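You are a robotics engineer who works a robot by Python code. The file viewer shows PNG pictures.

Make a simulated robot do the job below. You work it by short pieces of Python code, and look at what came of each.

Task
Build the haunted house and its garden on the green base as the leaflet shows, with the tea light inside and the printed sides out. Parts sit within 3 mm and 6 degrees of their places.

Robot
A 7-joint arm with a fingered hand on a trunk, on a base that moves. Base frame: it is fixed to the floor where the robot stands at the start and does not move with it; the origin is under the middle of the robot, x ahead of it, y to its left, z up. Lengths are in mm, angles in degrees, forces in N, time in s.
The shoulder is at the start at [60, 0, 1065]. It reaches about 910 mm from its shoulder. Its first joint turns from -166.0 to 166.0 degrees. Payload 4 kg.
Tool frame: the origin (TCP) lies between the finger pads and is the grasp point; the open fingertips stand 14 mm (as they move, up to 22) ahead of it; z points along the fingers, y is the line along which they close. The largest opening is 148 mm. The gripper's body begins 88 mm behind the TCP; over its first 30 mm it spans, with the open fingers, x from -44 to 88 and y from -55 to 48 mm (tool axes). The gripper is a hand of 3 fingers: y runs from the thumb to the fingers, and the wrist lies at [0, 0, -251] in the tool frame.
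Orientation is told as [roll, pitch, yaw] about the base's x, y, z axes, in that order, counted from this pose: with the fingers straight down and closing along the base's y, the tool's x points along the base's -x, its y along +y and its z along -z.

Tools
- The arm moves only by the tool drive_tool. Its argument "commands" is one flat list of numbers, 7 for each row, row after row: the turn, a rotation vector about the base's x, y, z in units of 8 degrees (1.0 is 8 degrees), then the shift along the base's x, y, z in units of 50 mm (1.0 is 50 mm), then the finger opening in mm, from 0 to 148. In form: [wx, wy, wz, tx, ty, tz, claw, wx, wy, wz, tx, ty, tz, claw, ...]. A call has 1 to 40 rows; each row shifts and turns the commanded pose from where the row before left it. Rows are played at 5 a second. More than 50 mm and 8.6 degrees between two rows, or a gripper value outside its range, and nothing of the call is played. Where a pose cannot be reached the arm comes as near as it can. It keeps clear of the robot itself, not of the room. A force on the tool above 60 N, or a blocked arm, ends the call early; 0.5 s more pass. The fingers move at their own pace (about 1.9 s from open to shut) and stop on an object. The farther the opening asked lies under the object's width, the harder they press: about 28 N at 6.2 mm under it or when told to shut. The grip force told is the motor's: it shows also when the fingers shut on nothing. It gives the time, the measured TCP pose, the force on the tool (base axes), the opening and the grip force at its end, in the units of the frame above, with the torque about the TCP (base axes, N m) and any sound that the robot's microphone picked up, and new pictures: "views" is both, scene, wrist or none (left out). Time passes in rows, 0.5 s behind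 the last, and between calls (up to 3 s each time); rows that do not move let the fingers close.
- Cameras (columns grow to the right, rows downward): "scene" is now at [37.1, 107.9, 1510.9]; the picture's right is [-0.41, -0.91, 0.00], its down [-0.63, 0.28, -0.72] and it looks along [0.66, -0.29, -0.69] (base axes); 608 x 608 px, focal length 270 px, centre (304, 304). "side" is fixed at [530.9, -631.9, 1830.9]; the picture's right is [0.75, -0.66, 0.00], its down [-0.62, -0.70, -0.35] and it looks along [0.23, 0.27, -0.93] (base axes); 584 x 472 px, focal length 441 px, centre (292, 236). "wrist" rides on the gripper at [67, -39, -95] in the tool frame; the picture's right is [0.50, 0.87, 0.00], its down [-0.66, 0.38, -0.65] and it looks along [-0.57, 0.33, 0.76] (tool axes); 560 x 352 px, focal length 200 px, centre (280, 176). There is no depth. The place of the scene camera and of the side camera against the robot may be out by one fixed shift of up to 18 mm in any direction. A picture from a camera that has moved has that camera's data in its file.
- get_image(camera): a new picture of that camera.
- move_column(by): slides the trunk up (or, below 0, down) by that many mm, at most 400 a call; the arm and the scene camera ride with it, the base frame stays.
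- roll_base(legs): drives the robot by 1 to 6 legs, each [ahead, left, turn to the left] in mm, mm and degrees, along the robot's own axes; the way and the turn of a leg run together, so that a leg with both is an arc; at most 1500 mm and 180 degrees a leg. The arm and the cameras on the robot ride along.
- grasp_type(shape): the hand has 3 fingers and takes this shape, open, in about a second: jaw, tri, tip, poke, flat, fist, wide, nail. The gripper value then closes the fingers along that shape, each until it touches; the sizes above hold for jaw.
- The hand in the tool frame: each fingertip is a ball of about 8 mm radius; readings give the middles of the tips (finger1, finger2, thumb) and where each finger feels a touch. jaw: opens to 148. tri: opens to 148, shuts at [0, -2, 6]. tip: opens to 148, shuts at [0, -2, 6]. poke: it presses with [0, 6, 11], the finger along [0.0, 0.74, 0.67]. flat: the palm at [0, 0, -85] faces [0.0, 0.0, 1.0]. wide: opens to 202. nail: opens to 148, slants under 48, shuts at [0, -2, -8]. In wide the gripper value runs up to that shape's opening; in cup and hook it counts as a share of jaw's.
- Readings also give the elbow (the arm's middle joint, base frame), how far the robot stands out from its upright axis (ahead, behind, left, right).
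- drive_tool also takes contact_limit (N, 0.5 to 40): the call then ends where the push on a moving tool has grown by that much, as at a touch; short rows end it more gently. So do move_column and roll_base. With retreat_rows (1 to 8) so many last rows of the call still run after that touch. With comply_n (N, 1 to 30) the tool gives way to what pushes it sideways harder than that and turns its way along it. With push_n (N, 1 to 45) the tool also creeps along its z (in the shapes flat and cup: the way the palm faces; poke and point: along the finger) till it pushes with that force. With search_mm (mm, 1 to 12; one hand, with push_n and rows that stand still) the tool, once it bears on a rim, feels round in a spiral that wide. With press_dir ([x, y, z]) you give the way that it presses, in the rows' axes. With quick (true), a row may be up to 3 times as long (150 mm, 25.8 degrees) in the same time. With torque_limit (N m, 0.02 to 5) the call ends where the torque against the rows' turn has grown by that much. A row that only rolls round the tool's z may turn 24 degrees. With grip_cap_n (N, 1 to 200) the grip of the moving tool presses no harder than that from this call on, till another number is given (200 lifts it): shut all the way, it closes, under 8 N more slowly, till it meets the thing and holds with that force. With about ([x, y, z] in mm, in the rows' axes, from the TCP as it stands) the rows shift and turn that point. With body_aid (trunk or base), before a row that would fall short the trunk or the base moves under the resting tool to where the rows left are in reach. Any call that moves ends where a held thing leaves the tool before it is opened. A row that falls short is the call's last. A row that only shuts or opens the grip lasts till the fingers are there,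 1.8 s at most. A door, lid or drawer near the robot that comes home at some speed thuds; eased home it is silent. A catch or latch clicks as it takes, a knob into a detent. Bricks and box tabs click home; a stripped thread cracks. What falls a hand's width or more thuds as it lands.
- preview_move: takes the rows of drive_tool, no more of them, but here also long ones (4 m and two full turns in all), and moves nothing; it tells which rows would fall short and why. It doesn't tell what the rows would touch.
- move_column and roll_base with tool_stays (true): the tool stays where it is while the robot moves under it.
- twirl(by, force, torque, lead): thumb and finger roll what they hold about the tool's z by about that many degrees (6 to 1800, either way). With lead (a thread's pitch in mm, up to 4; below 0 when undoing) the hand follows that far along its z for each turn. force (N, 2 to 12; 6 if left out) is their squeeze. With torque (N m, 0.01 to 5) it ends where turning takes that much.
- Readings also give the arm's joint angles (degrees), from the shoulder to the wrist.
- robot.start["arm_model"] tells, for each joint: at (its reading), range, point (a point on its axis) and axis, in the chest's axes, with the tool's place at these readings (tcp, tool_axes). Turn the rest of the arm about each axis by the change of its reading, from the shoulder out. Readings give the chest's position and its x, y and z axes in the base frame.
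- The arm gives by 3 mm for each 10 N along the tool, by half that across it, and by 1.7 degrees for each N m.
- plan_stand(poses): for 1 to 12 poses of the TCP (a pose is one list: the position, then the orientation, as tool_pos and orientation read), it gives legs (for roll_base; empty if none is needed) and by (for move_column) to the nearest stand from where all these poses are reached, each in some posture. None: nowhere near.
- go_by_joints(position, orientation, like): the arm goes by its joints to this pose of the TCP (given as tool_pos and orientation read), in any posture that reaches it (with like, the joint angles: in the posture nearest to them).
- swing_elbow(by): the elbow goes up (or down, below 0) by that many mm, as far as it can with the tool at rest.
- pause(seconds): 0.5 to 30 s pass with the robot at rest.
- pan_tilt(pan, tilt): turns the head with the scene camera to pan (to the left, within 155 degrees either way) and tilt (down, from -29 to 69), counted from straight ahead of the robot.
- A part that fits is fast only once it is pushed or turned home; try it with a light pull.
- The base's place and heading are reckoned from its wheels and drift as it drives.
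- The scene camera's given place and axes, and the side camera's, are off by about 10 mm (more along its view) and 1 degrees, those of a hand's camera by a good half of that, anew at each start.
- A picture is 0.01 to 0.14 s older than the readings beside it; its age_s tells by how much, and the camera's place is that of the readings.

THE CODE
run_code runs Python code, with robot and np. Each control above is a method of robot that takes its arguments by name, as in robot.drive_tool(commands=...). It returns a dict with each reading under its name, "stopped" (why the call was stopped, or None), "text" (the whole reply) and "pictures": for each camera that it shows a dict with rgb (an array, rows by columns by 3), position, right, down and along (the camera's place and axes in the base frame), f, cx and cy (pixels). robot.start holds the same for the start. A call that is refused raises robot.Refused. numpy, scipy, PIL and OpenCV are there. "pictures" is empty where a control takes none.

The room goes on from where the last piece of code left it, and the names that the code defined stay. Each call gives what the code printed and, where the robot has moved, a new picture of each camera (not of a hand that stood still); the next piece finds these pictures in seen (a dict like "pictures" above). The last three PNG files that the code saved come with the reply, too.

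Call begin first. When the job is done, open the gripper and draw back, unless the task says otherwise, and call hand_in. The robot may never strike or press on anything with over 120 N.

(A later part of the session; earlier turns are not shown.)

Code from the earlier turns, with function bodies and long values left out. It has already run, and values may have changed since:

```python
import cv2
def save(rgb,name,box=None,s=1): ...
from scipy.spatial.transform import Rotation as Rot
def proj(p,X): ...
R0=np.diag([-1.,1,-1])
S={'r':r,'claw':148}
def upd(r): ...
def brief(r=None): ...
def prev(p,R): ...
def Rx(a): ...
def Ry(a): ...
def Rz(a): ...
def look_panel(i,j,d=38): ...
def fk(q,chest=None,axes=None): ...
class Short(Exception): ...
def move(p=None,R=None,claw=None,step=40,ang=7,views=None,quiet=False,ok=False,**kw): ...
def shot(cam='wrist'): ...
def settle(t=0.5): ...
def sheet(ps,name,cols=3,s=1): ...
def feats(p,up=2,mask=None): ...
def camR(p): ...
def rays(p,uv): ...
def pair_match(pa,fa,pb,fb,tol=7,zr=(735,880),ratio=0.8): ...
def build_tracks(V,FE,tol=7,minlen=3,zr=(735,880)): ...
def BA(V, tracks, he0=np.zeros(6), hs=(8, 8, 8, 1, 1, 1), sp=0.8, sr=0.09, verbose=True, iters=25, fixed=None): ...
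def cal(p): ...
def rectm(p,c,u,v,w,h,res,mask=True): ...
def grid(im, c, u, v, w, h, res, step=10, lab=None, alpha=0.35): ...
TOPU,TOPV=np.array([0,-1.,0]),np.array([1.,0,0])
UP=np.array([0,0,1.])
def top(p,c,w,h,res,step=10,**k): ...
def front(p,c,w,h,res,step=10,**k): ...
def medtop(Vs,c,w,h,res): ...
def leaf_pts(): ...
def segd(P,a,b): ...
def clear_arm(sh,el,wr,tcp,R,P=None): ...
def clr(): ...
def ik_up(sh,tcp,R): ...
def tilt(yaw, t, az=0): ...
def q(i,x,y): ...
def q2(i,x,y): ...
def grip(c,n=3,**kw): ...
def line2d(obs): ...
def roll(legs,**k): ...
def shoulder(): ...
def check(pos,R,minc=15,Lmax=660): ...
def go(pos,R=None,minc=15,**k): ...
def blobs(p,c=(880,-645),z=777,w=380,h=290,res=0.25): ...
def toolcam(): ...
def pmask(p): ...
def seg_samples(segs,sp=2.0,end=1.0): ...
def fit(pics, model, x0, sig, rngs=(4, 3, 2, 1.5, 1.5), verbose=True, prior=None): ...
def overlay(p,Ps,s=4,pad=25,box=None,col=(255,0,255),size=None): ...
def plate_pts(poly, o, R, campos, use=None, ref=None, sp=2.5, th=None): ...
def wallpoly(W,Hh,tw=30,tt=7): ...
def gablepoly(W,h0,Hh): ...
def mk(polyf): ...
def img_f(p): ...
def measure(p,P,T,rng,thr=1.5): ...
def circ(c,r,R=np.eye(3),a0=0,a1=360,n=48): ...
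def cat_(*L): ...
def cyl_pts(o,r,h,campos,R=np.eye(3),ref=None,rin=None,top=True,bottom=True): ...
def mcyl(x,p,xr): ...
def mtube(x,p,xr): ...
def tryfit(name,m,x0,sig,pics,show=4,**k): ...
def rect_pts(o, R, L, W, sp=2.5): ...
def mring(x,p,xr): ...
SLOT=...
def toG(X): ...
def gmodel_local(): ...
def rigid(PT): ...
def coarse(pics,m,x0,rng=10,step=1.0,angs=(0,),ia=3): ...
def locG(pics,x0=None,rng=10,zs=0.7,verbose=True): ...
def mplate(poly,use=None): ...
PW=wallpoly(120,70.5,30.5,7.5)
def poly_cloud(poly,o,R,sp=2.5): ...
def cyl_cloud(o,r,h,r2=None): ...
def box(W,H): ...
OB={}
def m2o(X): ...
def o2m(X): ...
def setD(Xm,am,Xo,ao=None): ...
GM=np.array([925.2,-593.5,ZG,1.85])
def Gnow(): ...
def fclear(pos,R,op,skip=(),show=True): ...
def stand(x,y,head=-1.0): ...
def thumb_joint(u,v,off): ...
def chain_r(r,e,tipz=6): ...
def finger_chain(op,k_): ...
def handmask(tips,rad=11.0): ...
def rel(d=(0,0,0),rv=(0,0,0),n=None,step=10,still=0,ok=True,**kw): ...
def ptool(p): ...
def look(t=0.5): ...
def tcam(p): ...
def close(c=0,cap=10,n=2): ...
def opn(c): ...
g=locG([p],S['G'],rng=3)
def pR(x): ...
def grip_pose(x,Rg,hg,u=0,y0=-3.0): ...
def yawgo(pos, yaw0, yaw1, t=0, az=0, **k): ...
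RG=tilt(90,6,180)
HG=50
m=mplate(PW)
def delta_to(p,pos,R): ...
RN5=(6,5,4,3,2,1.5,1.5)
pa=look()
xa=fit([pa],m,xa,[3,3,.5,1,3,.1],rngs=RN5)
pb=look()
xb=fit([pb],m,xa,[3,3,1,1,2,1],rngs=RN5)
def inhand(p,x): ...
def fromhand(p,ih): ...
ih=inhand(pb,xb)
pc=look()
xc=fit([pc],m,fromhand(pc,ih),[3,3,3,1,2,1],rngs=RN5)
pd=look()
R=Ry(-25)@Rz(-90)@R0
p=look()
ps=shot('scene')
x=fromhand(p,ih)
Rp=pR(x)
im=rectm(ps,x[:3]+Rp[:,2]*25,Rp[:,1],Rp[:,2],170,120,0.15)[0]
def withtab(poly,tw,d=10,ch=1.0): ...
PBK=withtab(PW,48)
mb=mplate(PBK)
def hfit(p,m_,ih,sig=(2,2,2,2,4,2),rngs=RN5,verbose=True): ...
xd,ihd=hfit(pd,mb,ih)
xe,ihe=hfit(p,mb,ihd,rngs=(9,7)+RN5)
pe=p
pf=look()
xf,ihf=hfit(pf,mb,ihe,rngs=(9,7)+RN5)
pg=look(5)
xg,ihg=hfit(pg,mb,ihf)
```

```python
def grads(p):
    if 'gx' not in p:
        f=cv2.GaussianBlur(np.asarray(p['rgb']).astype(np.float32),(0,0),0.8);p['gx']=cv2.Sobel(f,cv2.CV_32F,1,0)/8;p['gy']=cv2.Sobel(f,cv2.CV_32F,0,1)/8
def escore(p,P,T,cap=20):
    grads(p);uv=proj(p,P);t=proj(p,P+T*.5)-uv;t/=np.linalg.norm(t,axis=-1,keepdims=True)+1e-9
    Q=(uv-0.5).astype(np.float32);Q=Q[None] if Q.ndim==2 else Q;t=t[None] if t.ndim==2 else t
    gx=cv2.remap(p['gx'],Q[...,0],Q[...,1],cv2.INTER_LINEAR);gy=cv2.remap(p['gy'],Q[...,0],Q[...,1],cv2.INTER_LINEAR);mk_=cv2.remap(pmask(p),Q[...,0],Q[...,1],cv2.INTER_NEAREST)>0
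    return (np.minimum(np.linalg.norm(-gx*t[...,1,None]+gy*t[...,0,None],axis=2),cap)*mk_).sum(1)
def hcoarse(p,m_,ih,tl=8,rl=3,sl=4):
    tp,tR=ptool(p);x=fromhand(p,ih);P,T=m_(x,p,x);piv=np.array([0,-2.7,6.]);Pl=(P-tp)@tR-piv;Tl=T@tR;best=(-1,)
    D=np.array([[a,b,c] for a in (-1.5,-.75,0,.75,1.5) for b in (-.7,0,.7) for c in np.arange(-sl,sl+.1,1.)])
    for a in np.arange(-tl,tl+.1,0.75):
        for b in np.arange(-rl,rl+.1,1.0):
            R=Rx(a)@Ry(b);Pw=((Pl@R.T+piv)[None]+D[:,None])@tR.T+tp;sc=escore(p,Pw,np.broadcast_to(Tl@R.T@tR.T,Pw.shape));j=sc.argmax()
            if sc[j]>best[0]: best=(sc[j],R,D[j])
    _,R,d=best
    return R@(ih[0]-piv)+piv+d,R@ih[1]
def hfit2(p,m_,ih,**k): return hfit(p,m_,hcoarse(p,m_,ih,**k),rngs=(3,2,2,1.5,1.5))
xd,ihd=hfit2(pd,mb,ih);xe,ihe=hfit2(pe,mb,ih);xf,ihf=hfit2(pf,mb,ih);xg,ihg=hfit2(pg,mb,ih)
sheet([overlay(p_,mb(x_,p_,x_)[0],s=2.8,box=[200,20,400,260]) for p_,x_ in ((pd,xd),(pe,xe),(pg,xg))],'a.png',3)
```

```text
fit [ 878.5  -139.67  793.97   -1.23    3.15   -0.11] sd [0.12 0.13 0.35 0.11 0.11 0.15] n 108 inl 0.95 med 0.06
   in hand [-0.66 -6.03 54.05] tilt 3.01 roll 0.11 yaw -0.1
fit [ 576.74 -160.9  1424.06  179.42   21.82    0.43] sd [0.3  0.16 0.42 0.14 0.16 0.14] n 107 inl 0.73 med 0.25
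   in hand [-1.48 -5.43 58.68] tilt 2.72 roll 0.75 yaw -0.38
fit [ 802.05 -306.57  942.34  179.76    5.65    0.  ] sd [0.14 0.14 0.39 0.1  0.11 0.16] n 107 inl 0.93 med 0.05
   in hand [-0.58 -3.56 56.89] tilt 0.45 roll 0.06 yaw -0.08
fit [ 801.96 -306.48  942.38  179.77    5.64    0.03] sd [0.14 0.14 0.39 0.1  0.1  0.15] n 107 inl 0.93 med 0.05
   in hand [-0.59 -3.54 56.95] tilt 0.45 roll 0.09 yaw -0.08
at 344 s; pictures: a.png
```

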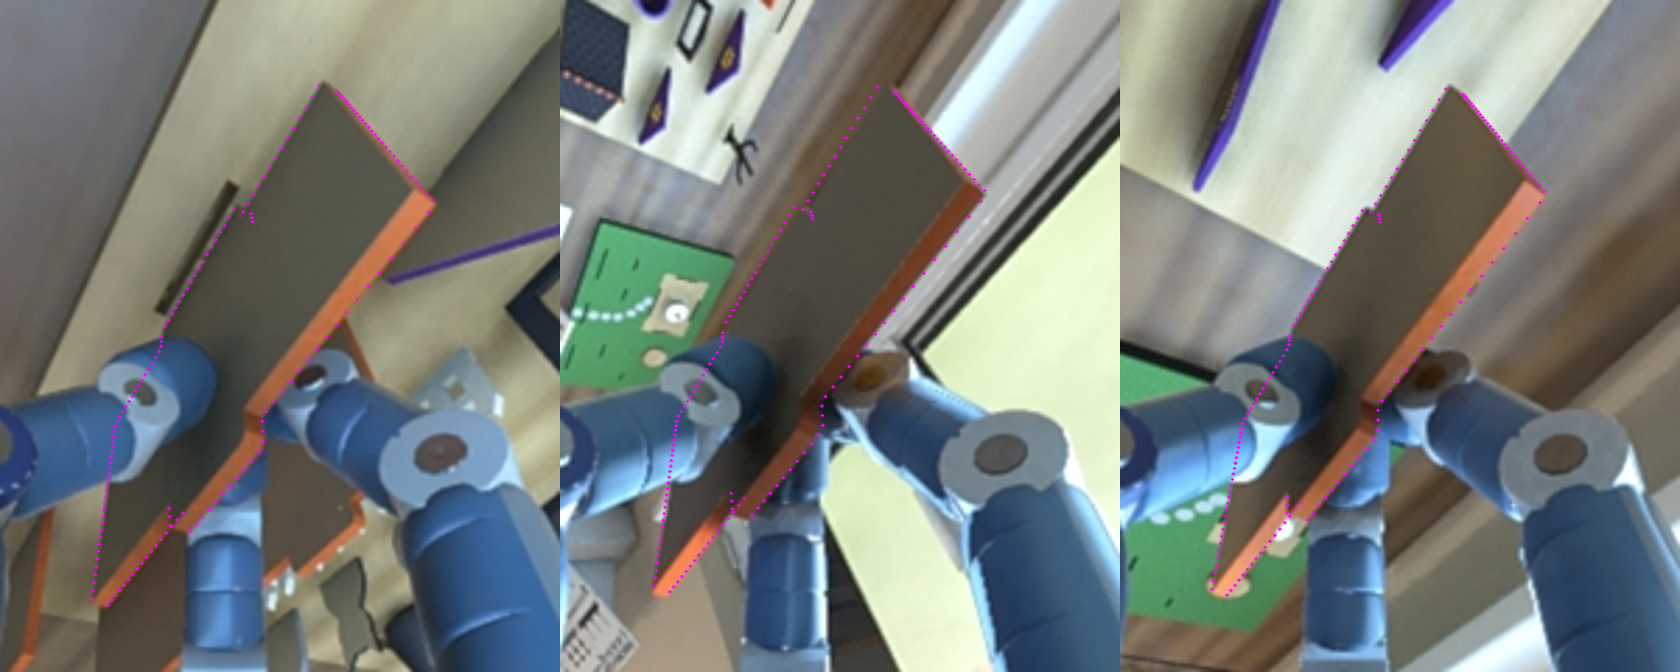

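```python
PLACED=['tea']
def masked(p,clouds,grow=3):
    q={k:v for k,v in p.items() if k!='mask'};m=pmask(p).copy();o=np.zeros_like(m)
    for C in clouds:
        C=C[(C-p['position'])@p['along']>10]
        if len(C)<3: continue
        cv2.fillConvexPoly(o,cv2.convexHull(np.clip(proj(p,C),-3000,3000).astype(np.int32)),255)
    m[cv2.dilate(o,np.ones((2*grow+1,2*grow+1),np.uint8))>0]=0;q['mask']=m;return q
def rigid6(PT):
    def m(x,p,xr):
        R=pR(x);return PT[0]@R.T+x[:3],PT[1]@R.T
    return m
def locG6(p,held=None,rng=0,verbose=True):
    q=masked(p,[m2o(OB[k][::7]) for k in PLACED]+([held] if held is not None else []))
    m=rigid6(gmodel_local());x=np.r_[Gnow(),0,0]
    if rng: x=coarse([q],m,x,rng,angs=(-1,-.5,0,.5,1) if rng>4 else (0,))
    x=fit([q],m,x,[3,3,0.8,1,0.12,0.12],rngs=(3,2,1.5,1.5),verbose=False)
    if verbose: print('G',x,'sd',fit.info['sd'][:4],'n',fit.info['n'],'inl %.2f med %.2f'%(fit.info['inl'],fit.info['med']))
    locG6.info=fit.info;return x
def heldcloud(poly,x): return np.array([[d,-u,w] for u,w in poly for d in(-2,2)])@pR(x).T+x[:3]
def relpose(x,g,slot,flip,depth=10):
    # tab tip and plate axes in the slot's frame (x across, y along, z up)
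    Rg=pR(g);Rs=Rg@Rz(slot[3]+flip);o=g[:3]+Rg@[slot[0],slot[1],slot[4] if len(slot)>4 else 0]
    tip=x[:3]+pR(x)@[0,0,-depth];a=Rot.from_matrix(Rs.T@pR(x)).as_euler('ZYX',degrees=True)
    return Rs.T@(tip-o),a,Rs,tip
def observe(J,rng=0,coarse_hand=False,verbose=True,t=0.5):
    p=look(t)
    x,ih=(hfit2 if coarse_hand else (lambda p,m_,ih:hfit(p,m_,ih,rngs=(3,2,1.5,1.5),verbose=verbose)))(p,J['m'],J['ih']);J['ih']=ih;J['hinfo']=fit.info
    g=J['loc'](p,heldcloud(J['poly'],x),rng,verbose)
    if locG6.info['n']>60 and locG6.info['inl']>0.6 and J['loc'] is locG6:
        S['D'][2]=g[3]-GM[3];S['D'][:2]+=(g[:3]-m2o(GM[:3]))[:2]
    e,a,Rs,tip=relpose(x,g,J['slot'],J['flip'],J.get('depth',10));J.update(p=p,x=x,g=g,e=e,a=a,Rs=Rs,tip=tip)
    print('tab: across %.2f along %.2f up %.2f | yaw %.2f tilt %.2f roll %.2f'%(*e,*a),'F',S['r']['mean force'])
    return J
def align(J,h,tilt_=0,off=(0,0),turn=True,**k):
    Rs=J['Rs'];tp,tR=ptool(J['p'])
    dR=Rs@Ry(tilt_)@(pR(J['x'])).T if turn else np.eye(3)
    tip2=J['tip']+Rs@(np.array([off[0],off[1],h])-J['e'])
    tp2=tip2+dR@(tp-J['tip'])
    k.setdefault('step',4)
    return rel(tp2-tp,Rot.from_matrix(dR).as_rotvec(degrees=True),**k)
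def showJ(J,name='a.png',s=2.6):
    p=J['p'];P=[J['m'](J['x'],p,J['x'])[0],J.get('gm',lambda:rigid6(gmodel_local()))()(J['g'],p,None)[0]]
    save(overlay(p,P,s=s,box=[0,0,560,352]),name)
J=dict(name='back',poly=PBK,m=mb,ih=ihg,slot=SLOT['back'],flip=180,loc=locG6)
go([830,-305,1000],tilt(-90,3.5),step=15)
stand(235,-593)
g=Gnow();R=tilt(-90+g[3],3.5);so=g[:3]+Rz(g[3])@[38,0,0]
tpos=so+[0,0,25]-R@(ihg[0]+[0,0,10])
go([900,-593,900],R,step=15);go(tpos,R,step=10);print(S['r']['joint angles'],clr())
observe(J,rng=8,coarse_hand=True);showJ(J)
```

```text
base [235.6, -527.2, -1.2] chest [233.1, -527.6, 1147.9] t 350.8 stopped in leg 1: the robot was blocked (the scanner: something stands in the base's way); the commanded pose is now the measured one [644.0, 332.0, 329.0, 328.0]
t: 350.8
tool_pos: [835.3, -525.9, 1001.1]
orientation: [3.6, -0.1, -90.3]
force: [-0.4, 0.3, -0.6]
torque: [0.0, -0.03, -0.02]
opening: 2.8
finger_force: 19.3
shape: tri
fingertips: [[4.9, 3.9, 4.8], [-4.6, 4.0, 4.0], [-0.2, -9.7, 4.7]]
touch: [-, -, [0.1, -5.1, 5.1]]
joint angles: [-1.8, 37.2, -0.5, 85.4, 0.1, 53.8, 0.6]
elbow: [528.0, -523.9, 1394.4]
trunk travel left (down, up): [-583.0, 7.0]
robot x, y, heading: [235.6, -527.2, -1.2]
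stands out: [644.0, 332.0, 329.0, 328.0]
chest position: [233.1, -527.6, 1147.9]
chest axes: [[0.9999, -0.0168, -0.0001], [0.0168, 0.9999, -0.0001], [0.0001, 0.0001, 1.0]]
head pan, tilt: [0.0, 29.9]
stops so far: 1
stopped in leg 1: the robot was blocked (the scanner: something stands in the base's way); the commanded pose is now the measured one
Traceback (most recent call last):
  File "code53", line 48, in <module>
    stand(235,-593)
    ~~~~~^^^^^^^^^^
  File "code39", line 50, in stand
    return roll([[float(d[0]),float(d[1]),float(dh) if abs(dh)>0.6 else 0.]])
  File "code30", line 13, in roll
    if r['stopped']: print(r['text']);raise Short()
                                      ^^^^^^^^^^^^^
Short
at 351 s; pictures: scene, wrist, side
```

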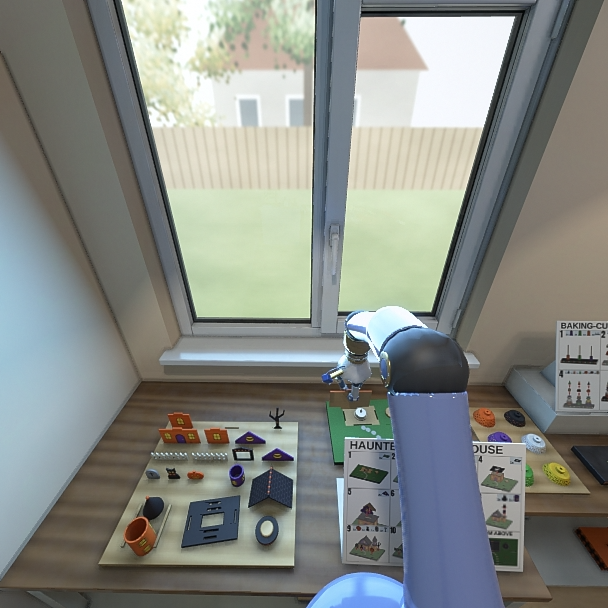

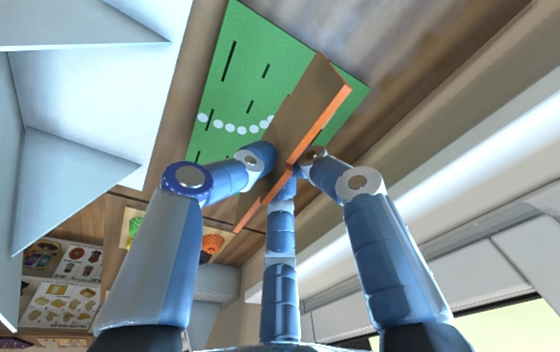

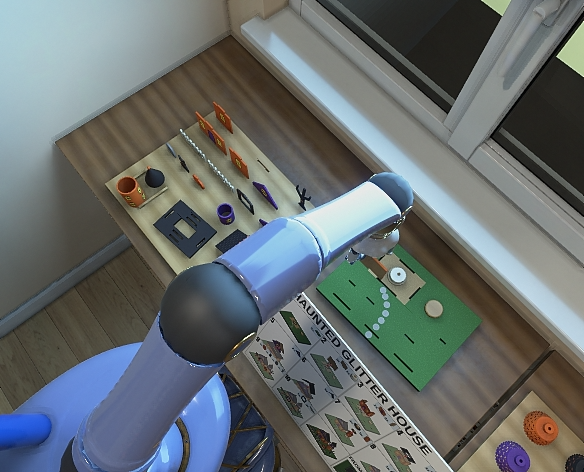

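```python
roll([[-10,0,0]])
def stand(x,y,head=-1.0):
    # sideways a little back from the shelves, then the last step ahead
    def leg(x,y,turn):
        t=m2o([x,y,0]);c=np.array(S['r']['chest position']);ax=S['r']['chest axes'][0];h=np.degrees(np.arctan2(ax[1],ax[0]))
        d=Rz(-h)@(t-c);dh=head+S['D'][2]-h
        return [float(d[0]),float(d[1]),float(dh) if (turn and abs(dh)>0.7) else 0.]
    c=o2m(S['r']['chest position'])
    if abs(c[1]-y)>15: roll([leg(min(x,219),y,True)])
    l=leg(x,y,False)
    if l[0]>3.5 or l[0]<-5: roll([[l[0],0,0]])
stand(228,-593)
g=Gnow();R=tilt(-90+g[3],4.6);so=g[:3]+Rz(g[3])@[38,0,0]
tpos=so+[0,0,25]-R@(ihg[0]+[0,0,10]);print(ik_up(shoulder(),tpos,R)[2],ik_up(shoulder(),tpos-[0,0,35],R)[2])
go([900,-593,900],R,step=15);go(tpos,R,step=10);print(S['r']['joint angles'],clr())
observe(J,rng=8,coarse_hand=True);showJ(J)
```

```text
base [226.6, -531.2, -0.8] chest [225.1, -528.0, 1147.9] t 351.6 None [644.0, 326.0, 329.0, 328.0]
base [215.8, -596.2, -1.2] chest [219.3, -593.4, 1147.8] t 352.9 None [644.0, 324.0, 329.0, 284.0]
base [226.4, -593.8, -1.0] chest [227.0, -594.6, 1148.5] t 353.9 None [644.0, 325.0, 329.0, 284.0]
654.1413115024063 656.4141566691557
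[-1.1, 76.8, 0.1, 31.5, -0.2, 67.2, -1.5] {'upper': 114, 'fore': 97, 'hand': 221, 'cam': 201}
fit [ 957.86 -593.99  812.06 -178.37    0.84   -0.01] sd [0.17 0.17 0.54 0.13 0.18 0.19] n 106 inl 0.75 med 0.13
   in hand [-0.1  -6.45 59.54] tilt 3.79 roll -0.26 yaw 0.01
G [ 925.06 -594.46  780.75    1.67   -0.03    0.06] sd [0.06 0.08 0.2  0.03] n 366 inl 0.99 med 0.07
tab: across 5.04 along 0.45 up 21.29 | yaw -0.04 tilt 0.80 roll 0.05 F [0.19, -0.01, -0.17]
at 358 s; pictures: scene, wrist, side, a.png
```

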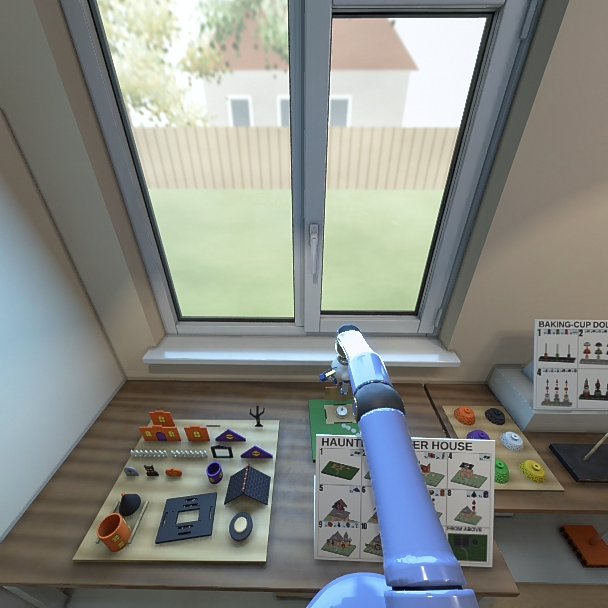

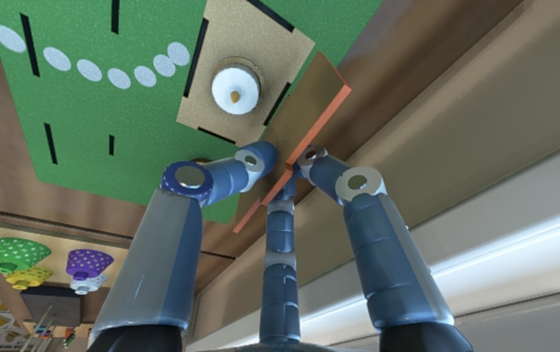

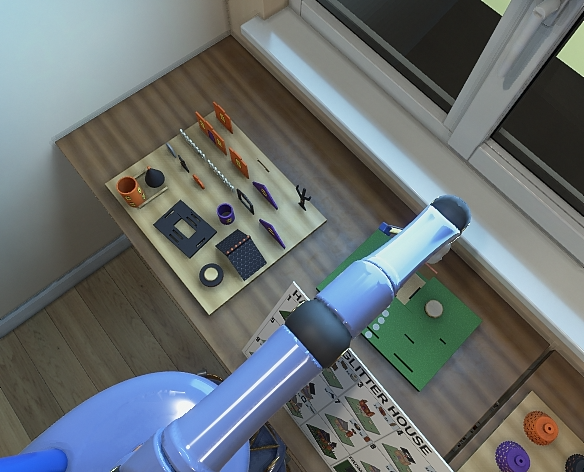

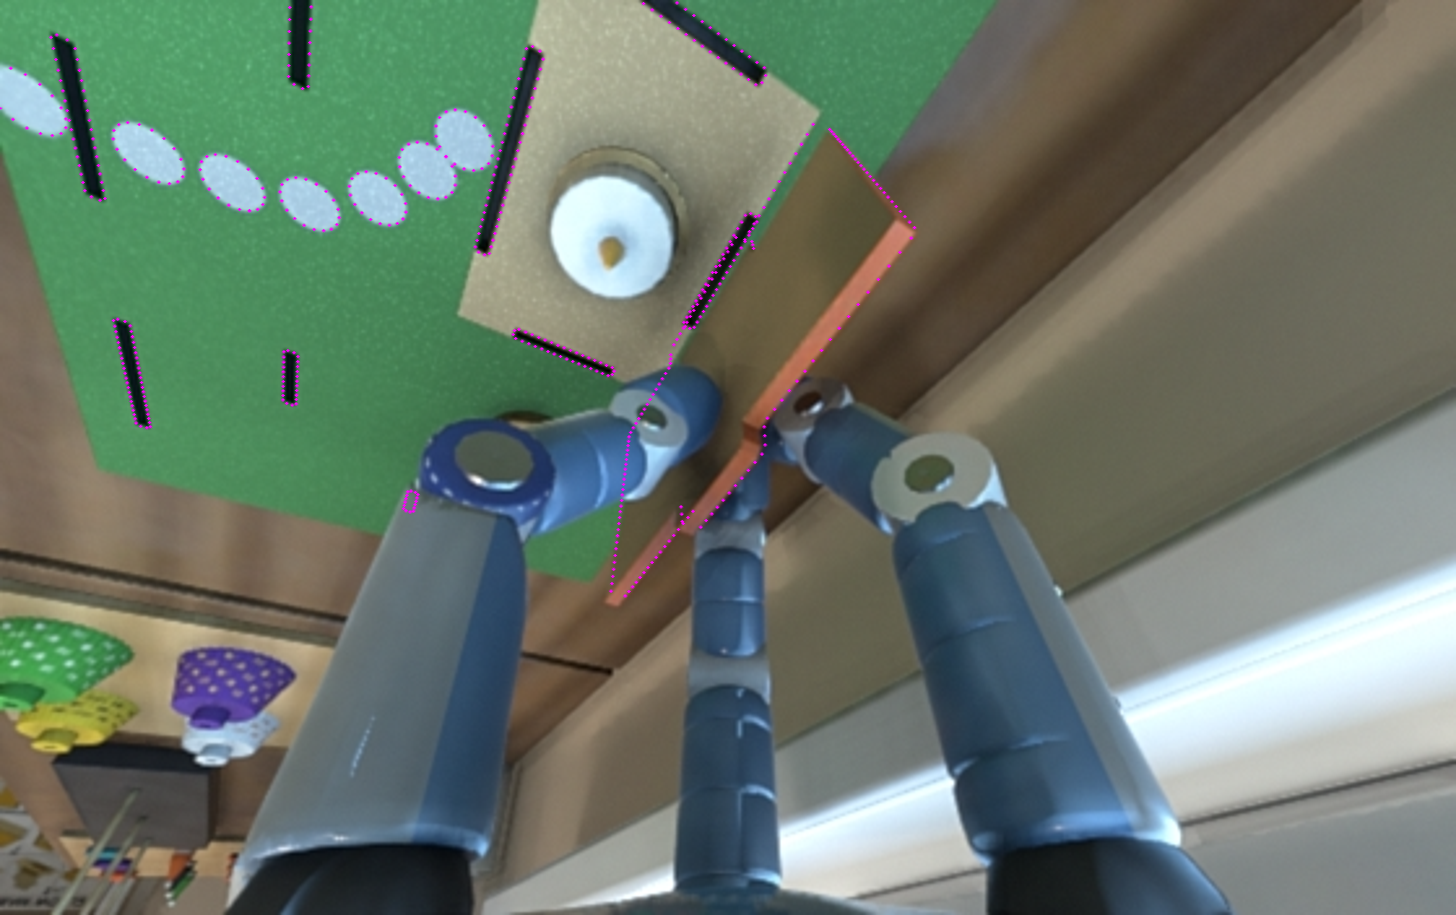

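```python
J['ih']=ihg;observe(J)
def zoomJ(J,name='a.png',box=(220,30,380,200),s=5):
    p=J['p'];P=[J['m'](J['x'],p,J['x'])[0],J.get('gm',lambda:rigid6(gmodel_local()))()(J['g'],p,None)[0]]
    save(np.hstack([overlay(p,P,s=s,box=list(box)),overlay(p,np.zeros((1,3)),s=s,box=list(box))]),name)
zoomJ(J)
```

```text
fit [ 960.98 -594.48  814.27 -178.62    4.34    0.52] sd [0.15 0.14 0.42 0.11 0.14 0.17] n 105 inl 0.80 med 0.09
   in hand [-0.69 -3.19 57.6 ] tilt 0.3 roll 0.29 yaw -0.23
G [ 925.03 -594.5   780.64    1.67   -0.02    0.05] sd [0.05 0.07 0.16 0.03] n 386 inl 0.99 med 0.07
tab: across 1.30 along 1.10 up 23.64 | yaw -0.29 tilt 4.32 roll 0.56 F [0.17, -0.02, -0.02]
at 359 s; pictures: scene, wrist, side, a.png
```

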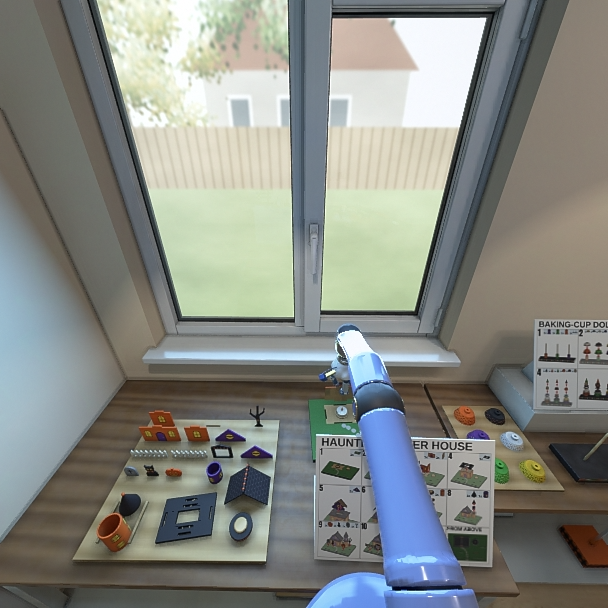

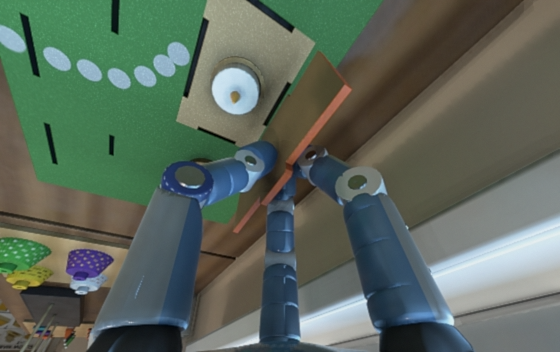

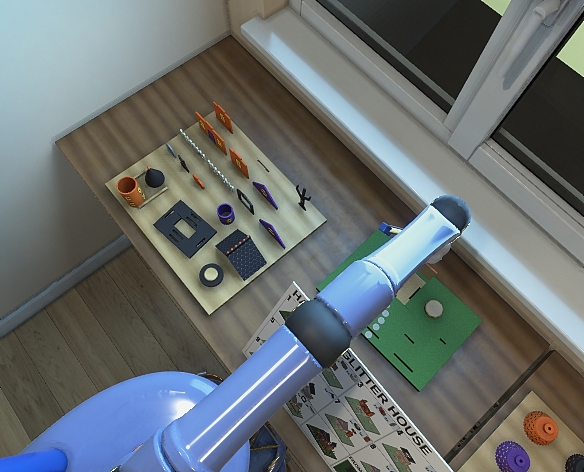

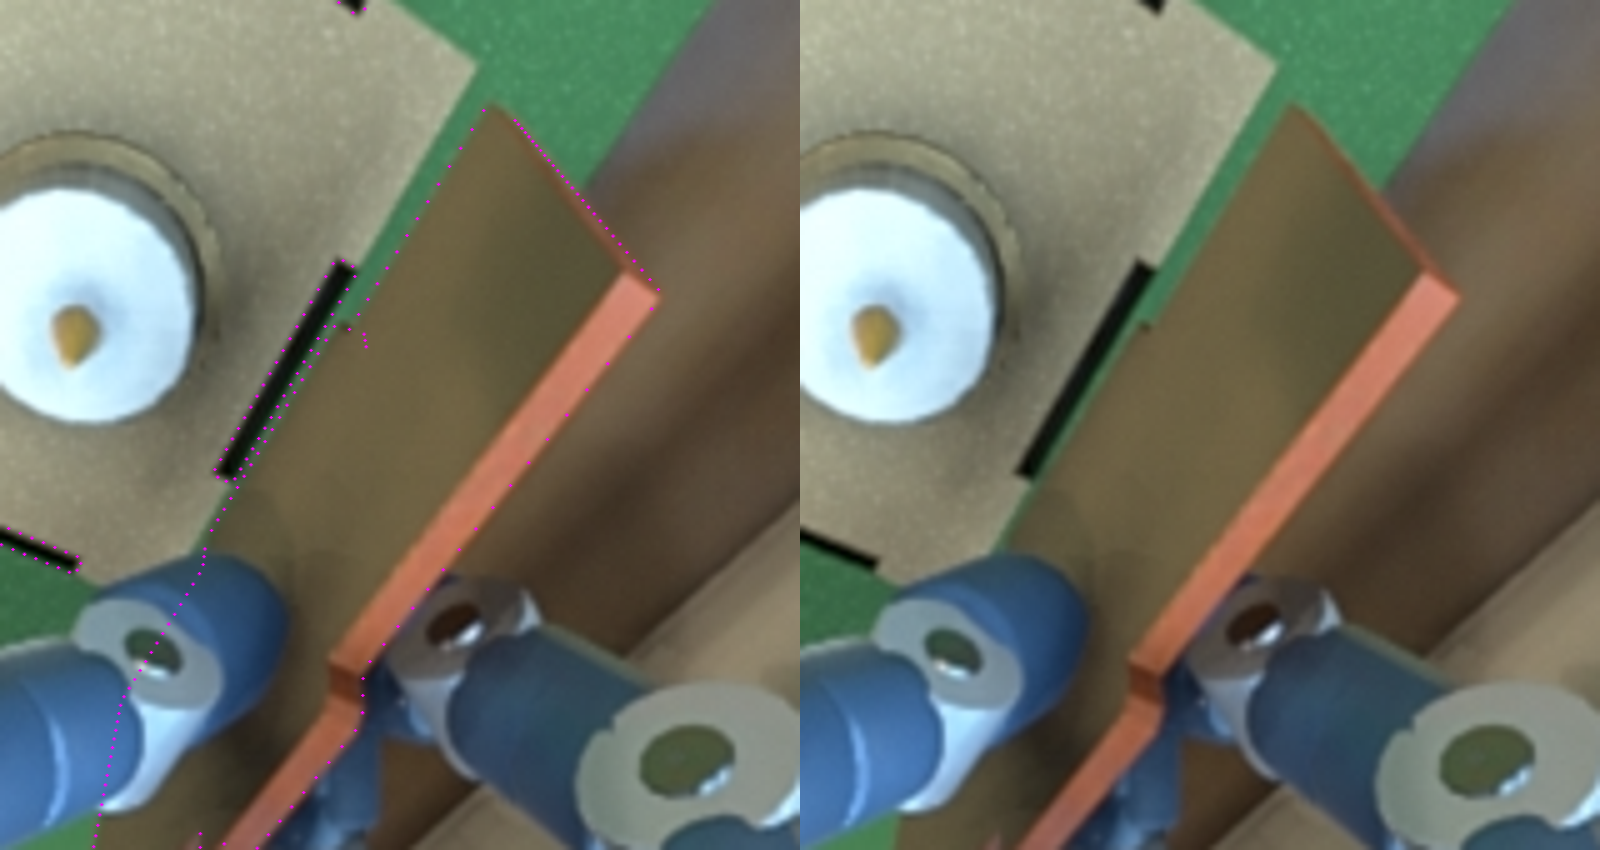

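```python
align(J,10,tilt_=4.2);observe(J)
align(J,2.5,tilt_=4.2,off=(-0.18,0));observe(J)
zoomJ(J)
print(ik_up(shoulder(),*ptool(J['p']))[2])
```

```text
fit [ 963.67 -593.98  800.81 -178.08    4.44   -0.02] sd [0.14 0.14 0.39 0.1  0.11 0.17] n 107 inl 0.97 med 0.06
   in hand [-0.65 -3.07 57.5 ] tilt 0.14 roll 0.28 yaw -0.22
G [ 925.71 -594.84  780.38    1.71   -0.04    0.07] sd [0.05 0.07 0.17 0.03] n 361 inl 0.99 med 0.08
tab: across -0.75 along 0.25 up 10.44 | yaw 0.21 tilt 4.41 roll 0.05 F [-0.21, 0.11, -0.39]
fit [ 962.21 -593.62  794.03 -178.33    4.42   -0.27] sd [0.13 0.14 0.39 0.1  0.11 0.16] n 108 inl 0.96 med 0.06
   in hand [-0.6  -3.09 57.44] tilt 0.13 roll 0.2 yaw -0.16
G [ 924.79 -595.25  781.42    1.75    0.      0.  ] sd [0.06 0.07 0.18 0.03] n 337 inl 0.98 med 0.08
tab: across -0.22 along -0.54 up 2.64 | yaw -0.09 tilt 4.42 roll -0.27 F [-0.11, -0.1, -0.43]
656.0001055416392
at 362 s; pictures: scene, wrist, side, a.png
```

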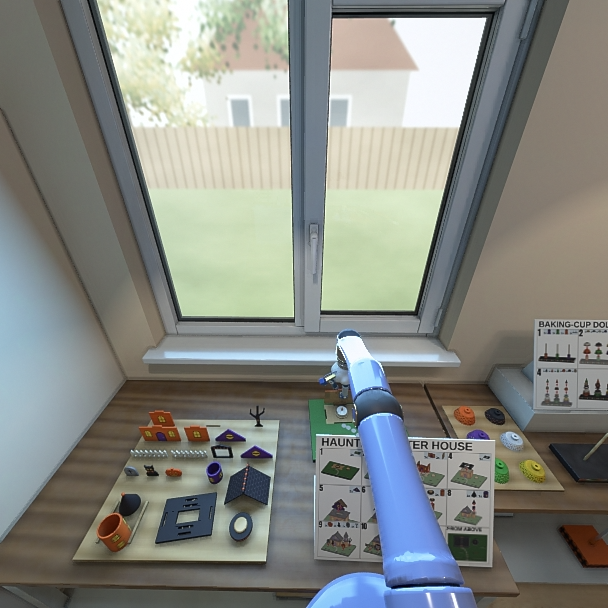

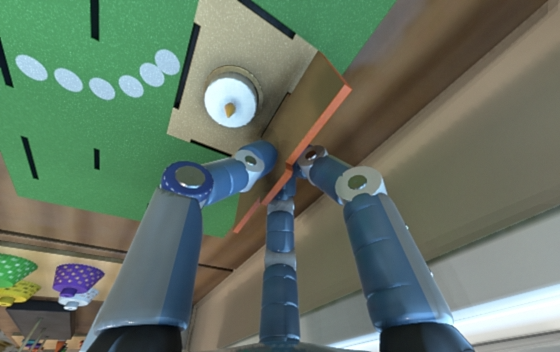

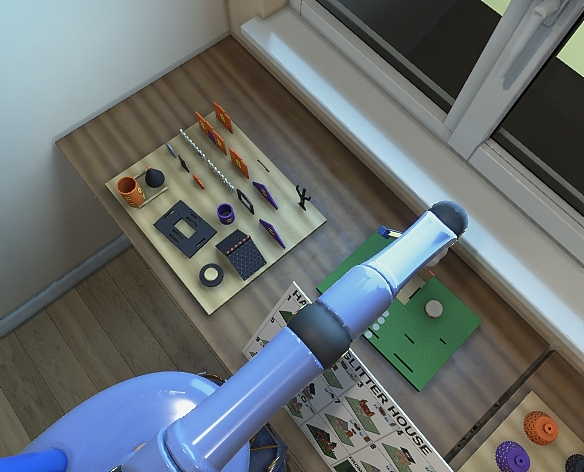

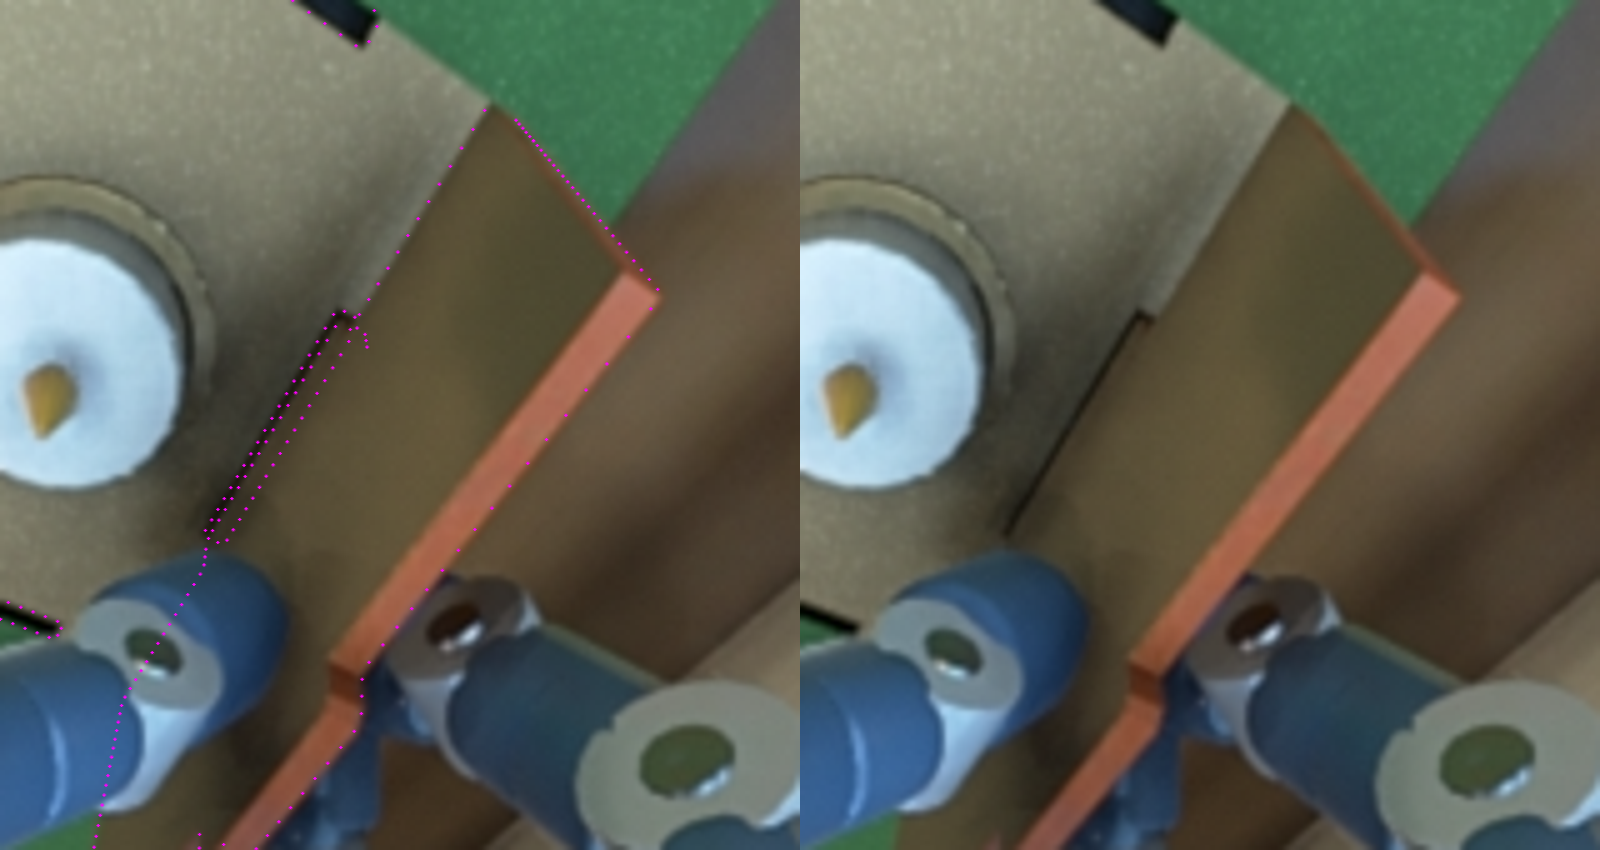

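```python
align(J,1.5,off=(-0.1,0),turn=False);observe(J,verbose=False)
r=rel([0,0,-6],step=0.5,contact_limit=1.5);observe(J);zoomJ(J);print(r['text'][-300:])
```

```text
tab: across -0.03 along -0.13 up 1.25 | yaw -0.06 tilt 4.46 roll -0.30 F [-0.09, -0.04, -0.32]
fit [ 962.   -594.88  787.24 -178.43    4.47   -0.72] sd [0.15 0.14 0.41 0.11 0.14 0.17] n 100 inl 0.88 med 0.10
   in hand [-0.27 -3.08 57.58] tilt 0.15 roll -0.14 yaw -0.18
G [ 924.43 -595.41  781.36    1.68   -0.06    0.05] sd [0.05 0.07 0.18 0.03] n 318 inl 0.98 med 0.09
tab: across -0.35 along 0.45 up -4.14 | yaw -0.11 tilt 4.41 roll -0.67 F [0.34, 0.28, -0.44]
170.0]
trunk travel left (down, up): [-583.0, 7.0]
robot x, y, heading: [226.4, -593.8, -1.0]
stands out: [778.0, 325.0, 329.0, 284.0]
chest position: [226.5, -594.6, 1148.5]
chest axes: [[0.9999, -0.017, -0.0001], [0.017, 0.9999, 0.0], [0.0001, 0.0, 1.0]]
head pan, tilt: [0.0, 29.9]
stops so far: 1
at 366 s; pictures: scene, wrist, side, a.png
```

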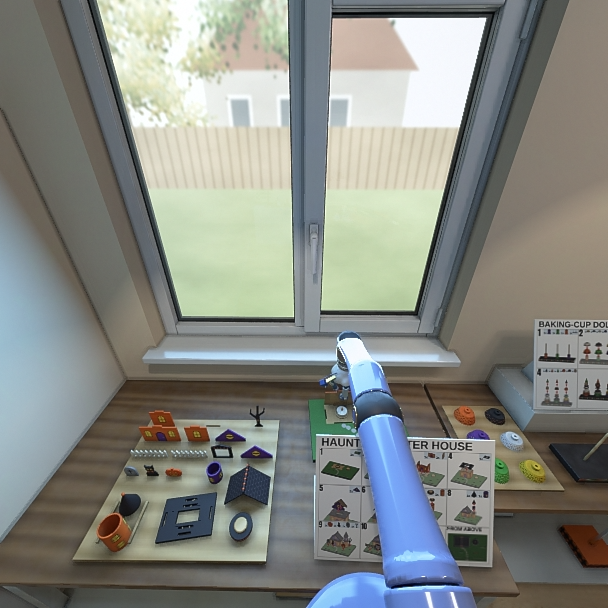

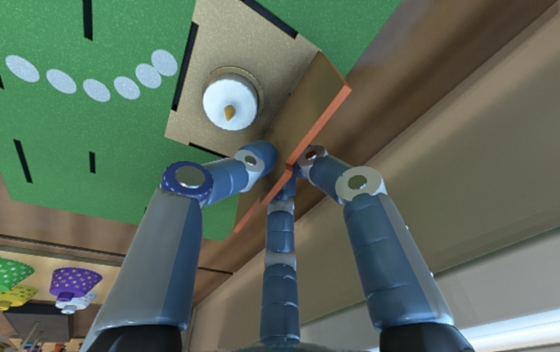

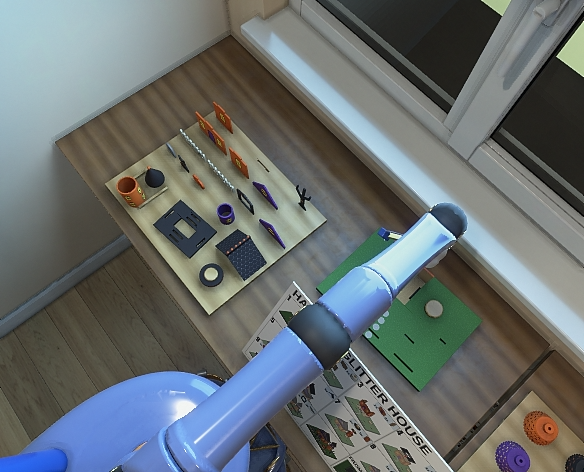

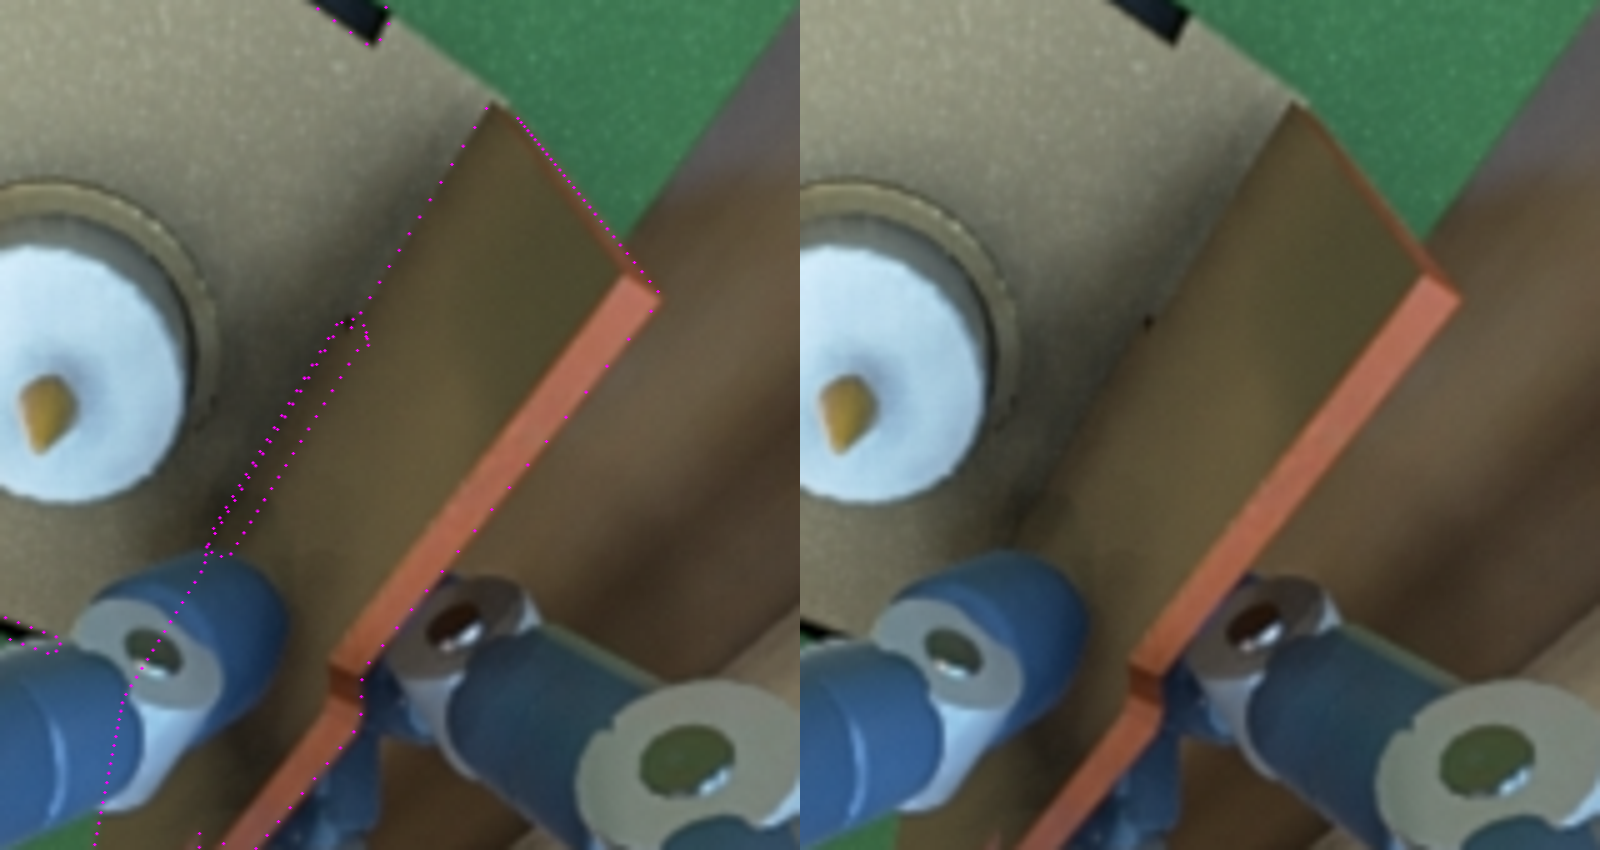

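```python
r=rel([2.5,0,-2.5],(0,-0.6,0),step=0.5,contact_limit=3);observe(J)
r=rel([1.2,0,-2],(0,-0.4,0),step=0.5,contact_limit=3);observe(J)
r=rel([0,0,-4],step=0.4,contact_limit=3);observe(J);zoomJ(J);print(r['text'][-300:])
```

```text
fit [ 966.18 -594.43  784.58 -178.5     5.01   -0.14] sd [0.18 0.14 0.42 0.12 0.13 0.17] n 105 inl 0.80 med 0.17
   in hand [-0.81 -2.72 57.23] tilt 0.06 roll 0.38 yaw -0.3
G [ 926.2  -594.83  781.18    1.7    -0.09    0.05] sd [0.06 0.07 0.18 0.03] n 314 inl 0.98 med 0.09
tab: across -2.84 along 0.77 up -6.63 | yaw -0.20 tilt 4.92 roll -0.09 F [-0.53, 0.3, 0.25]
fit [ 965.57 -595.08  784.03 -178.72    4.51    0.09] sd [0.18 0.14 0.39 0.12 0.13 0.17] n 101 inl 0.81 med 0.11
   in hand [-1.08 -3.32 57.15] tilt 0.86 roll 0.65 yaw -0.43
G [ 924.67 -595.28  782.3     1.64   -0.04    0.06] sd [0.05 0.07 0.17 0.03] n 303 inl 1.00 med 0.08
tab: across -3.67 along 1.00 up -8.26 | yaw -0.36 tilt 4.48 roll 0.16 F [-0.37, -0.11, -0.3]
fit [ 966.19 -596.    780.77 -178.63    4.5     0.57] sd [0.19 0.14 0.44 0.12 0.14 0.17] n 104 inl 0.74 med 0.13
   in hand [-1.42 -3.16 57.1 ] tilt 0.92 roll 1.0 yaw -0.39
G [ 924.83 -596.2   781.38    1.67   -0.04   -0.01] sd [0.06 0.07 0.17 0.03] n 297 inl 1.00 med 0.08
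tab: across -4.13 along 1.11 up -10.60 | yaw -0.30 tilt 4.46 roll 0.57 F [-0.87, 0.35, 3.04]
trunk travel left (down, up): [-583.0, 7.0]
robot x, y, heading: [226.4, -593.8, -1.0]
stands out: [780.0, 325.0, 329.0, 284.0]
chest position: [226.6, -593.6, 1148.3]
chest axes: [[0.9999, -0.017, 0.0001], [0.017, 0.9999, -0.0001], [-0.0001, 0.0001, 1.0]]
head pan, tilt: [0.0, 29.9]
stops so far: 1
at 373 s; pictures: scene, wrist, side, a.png
```

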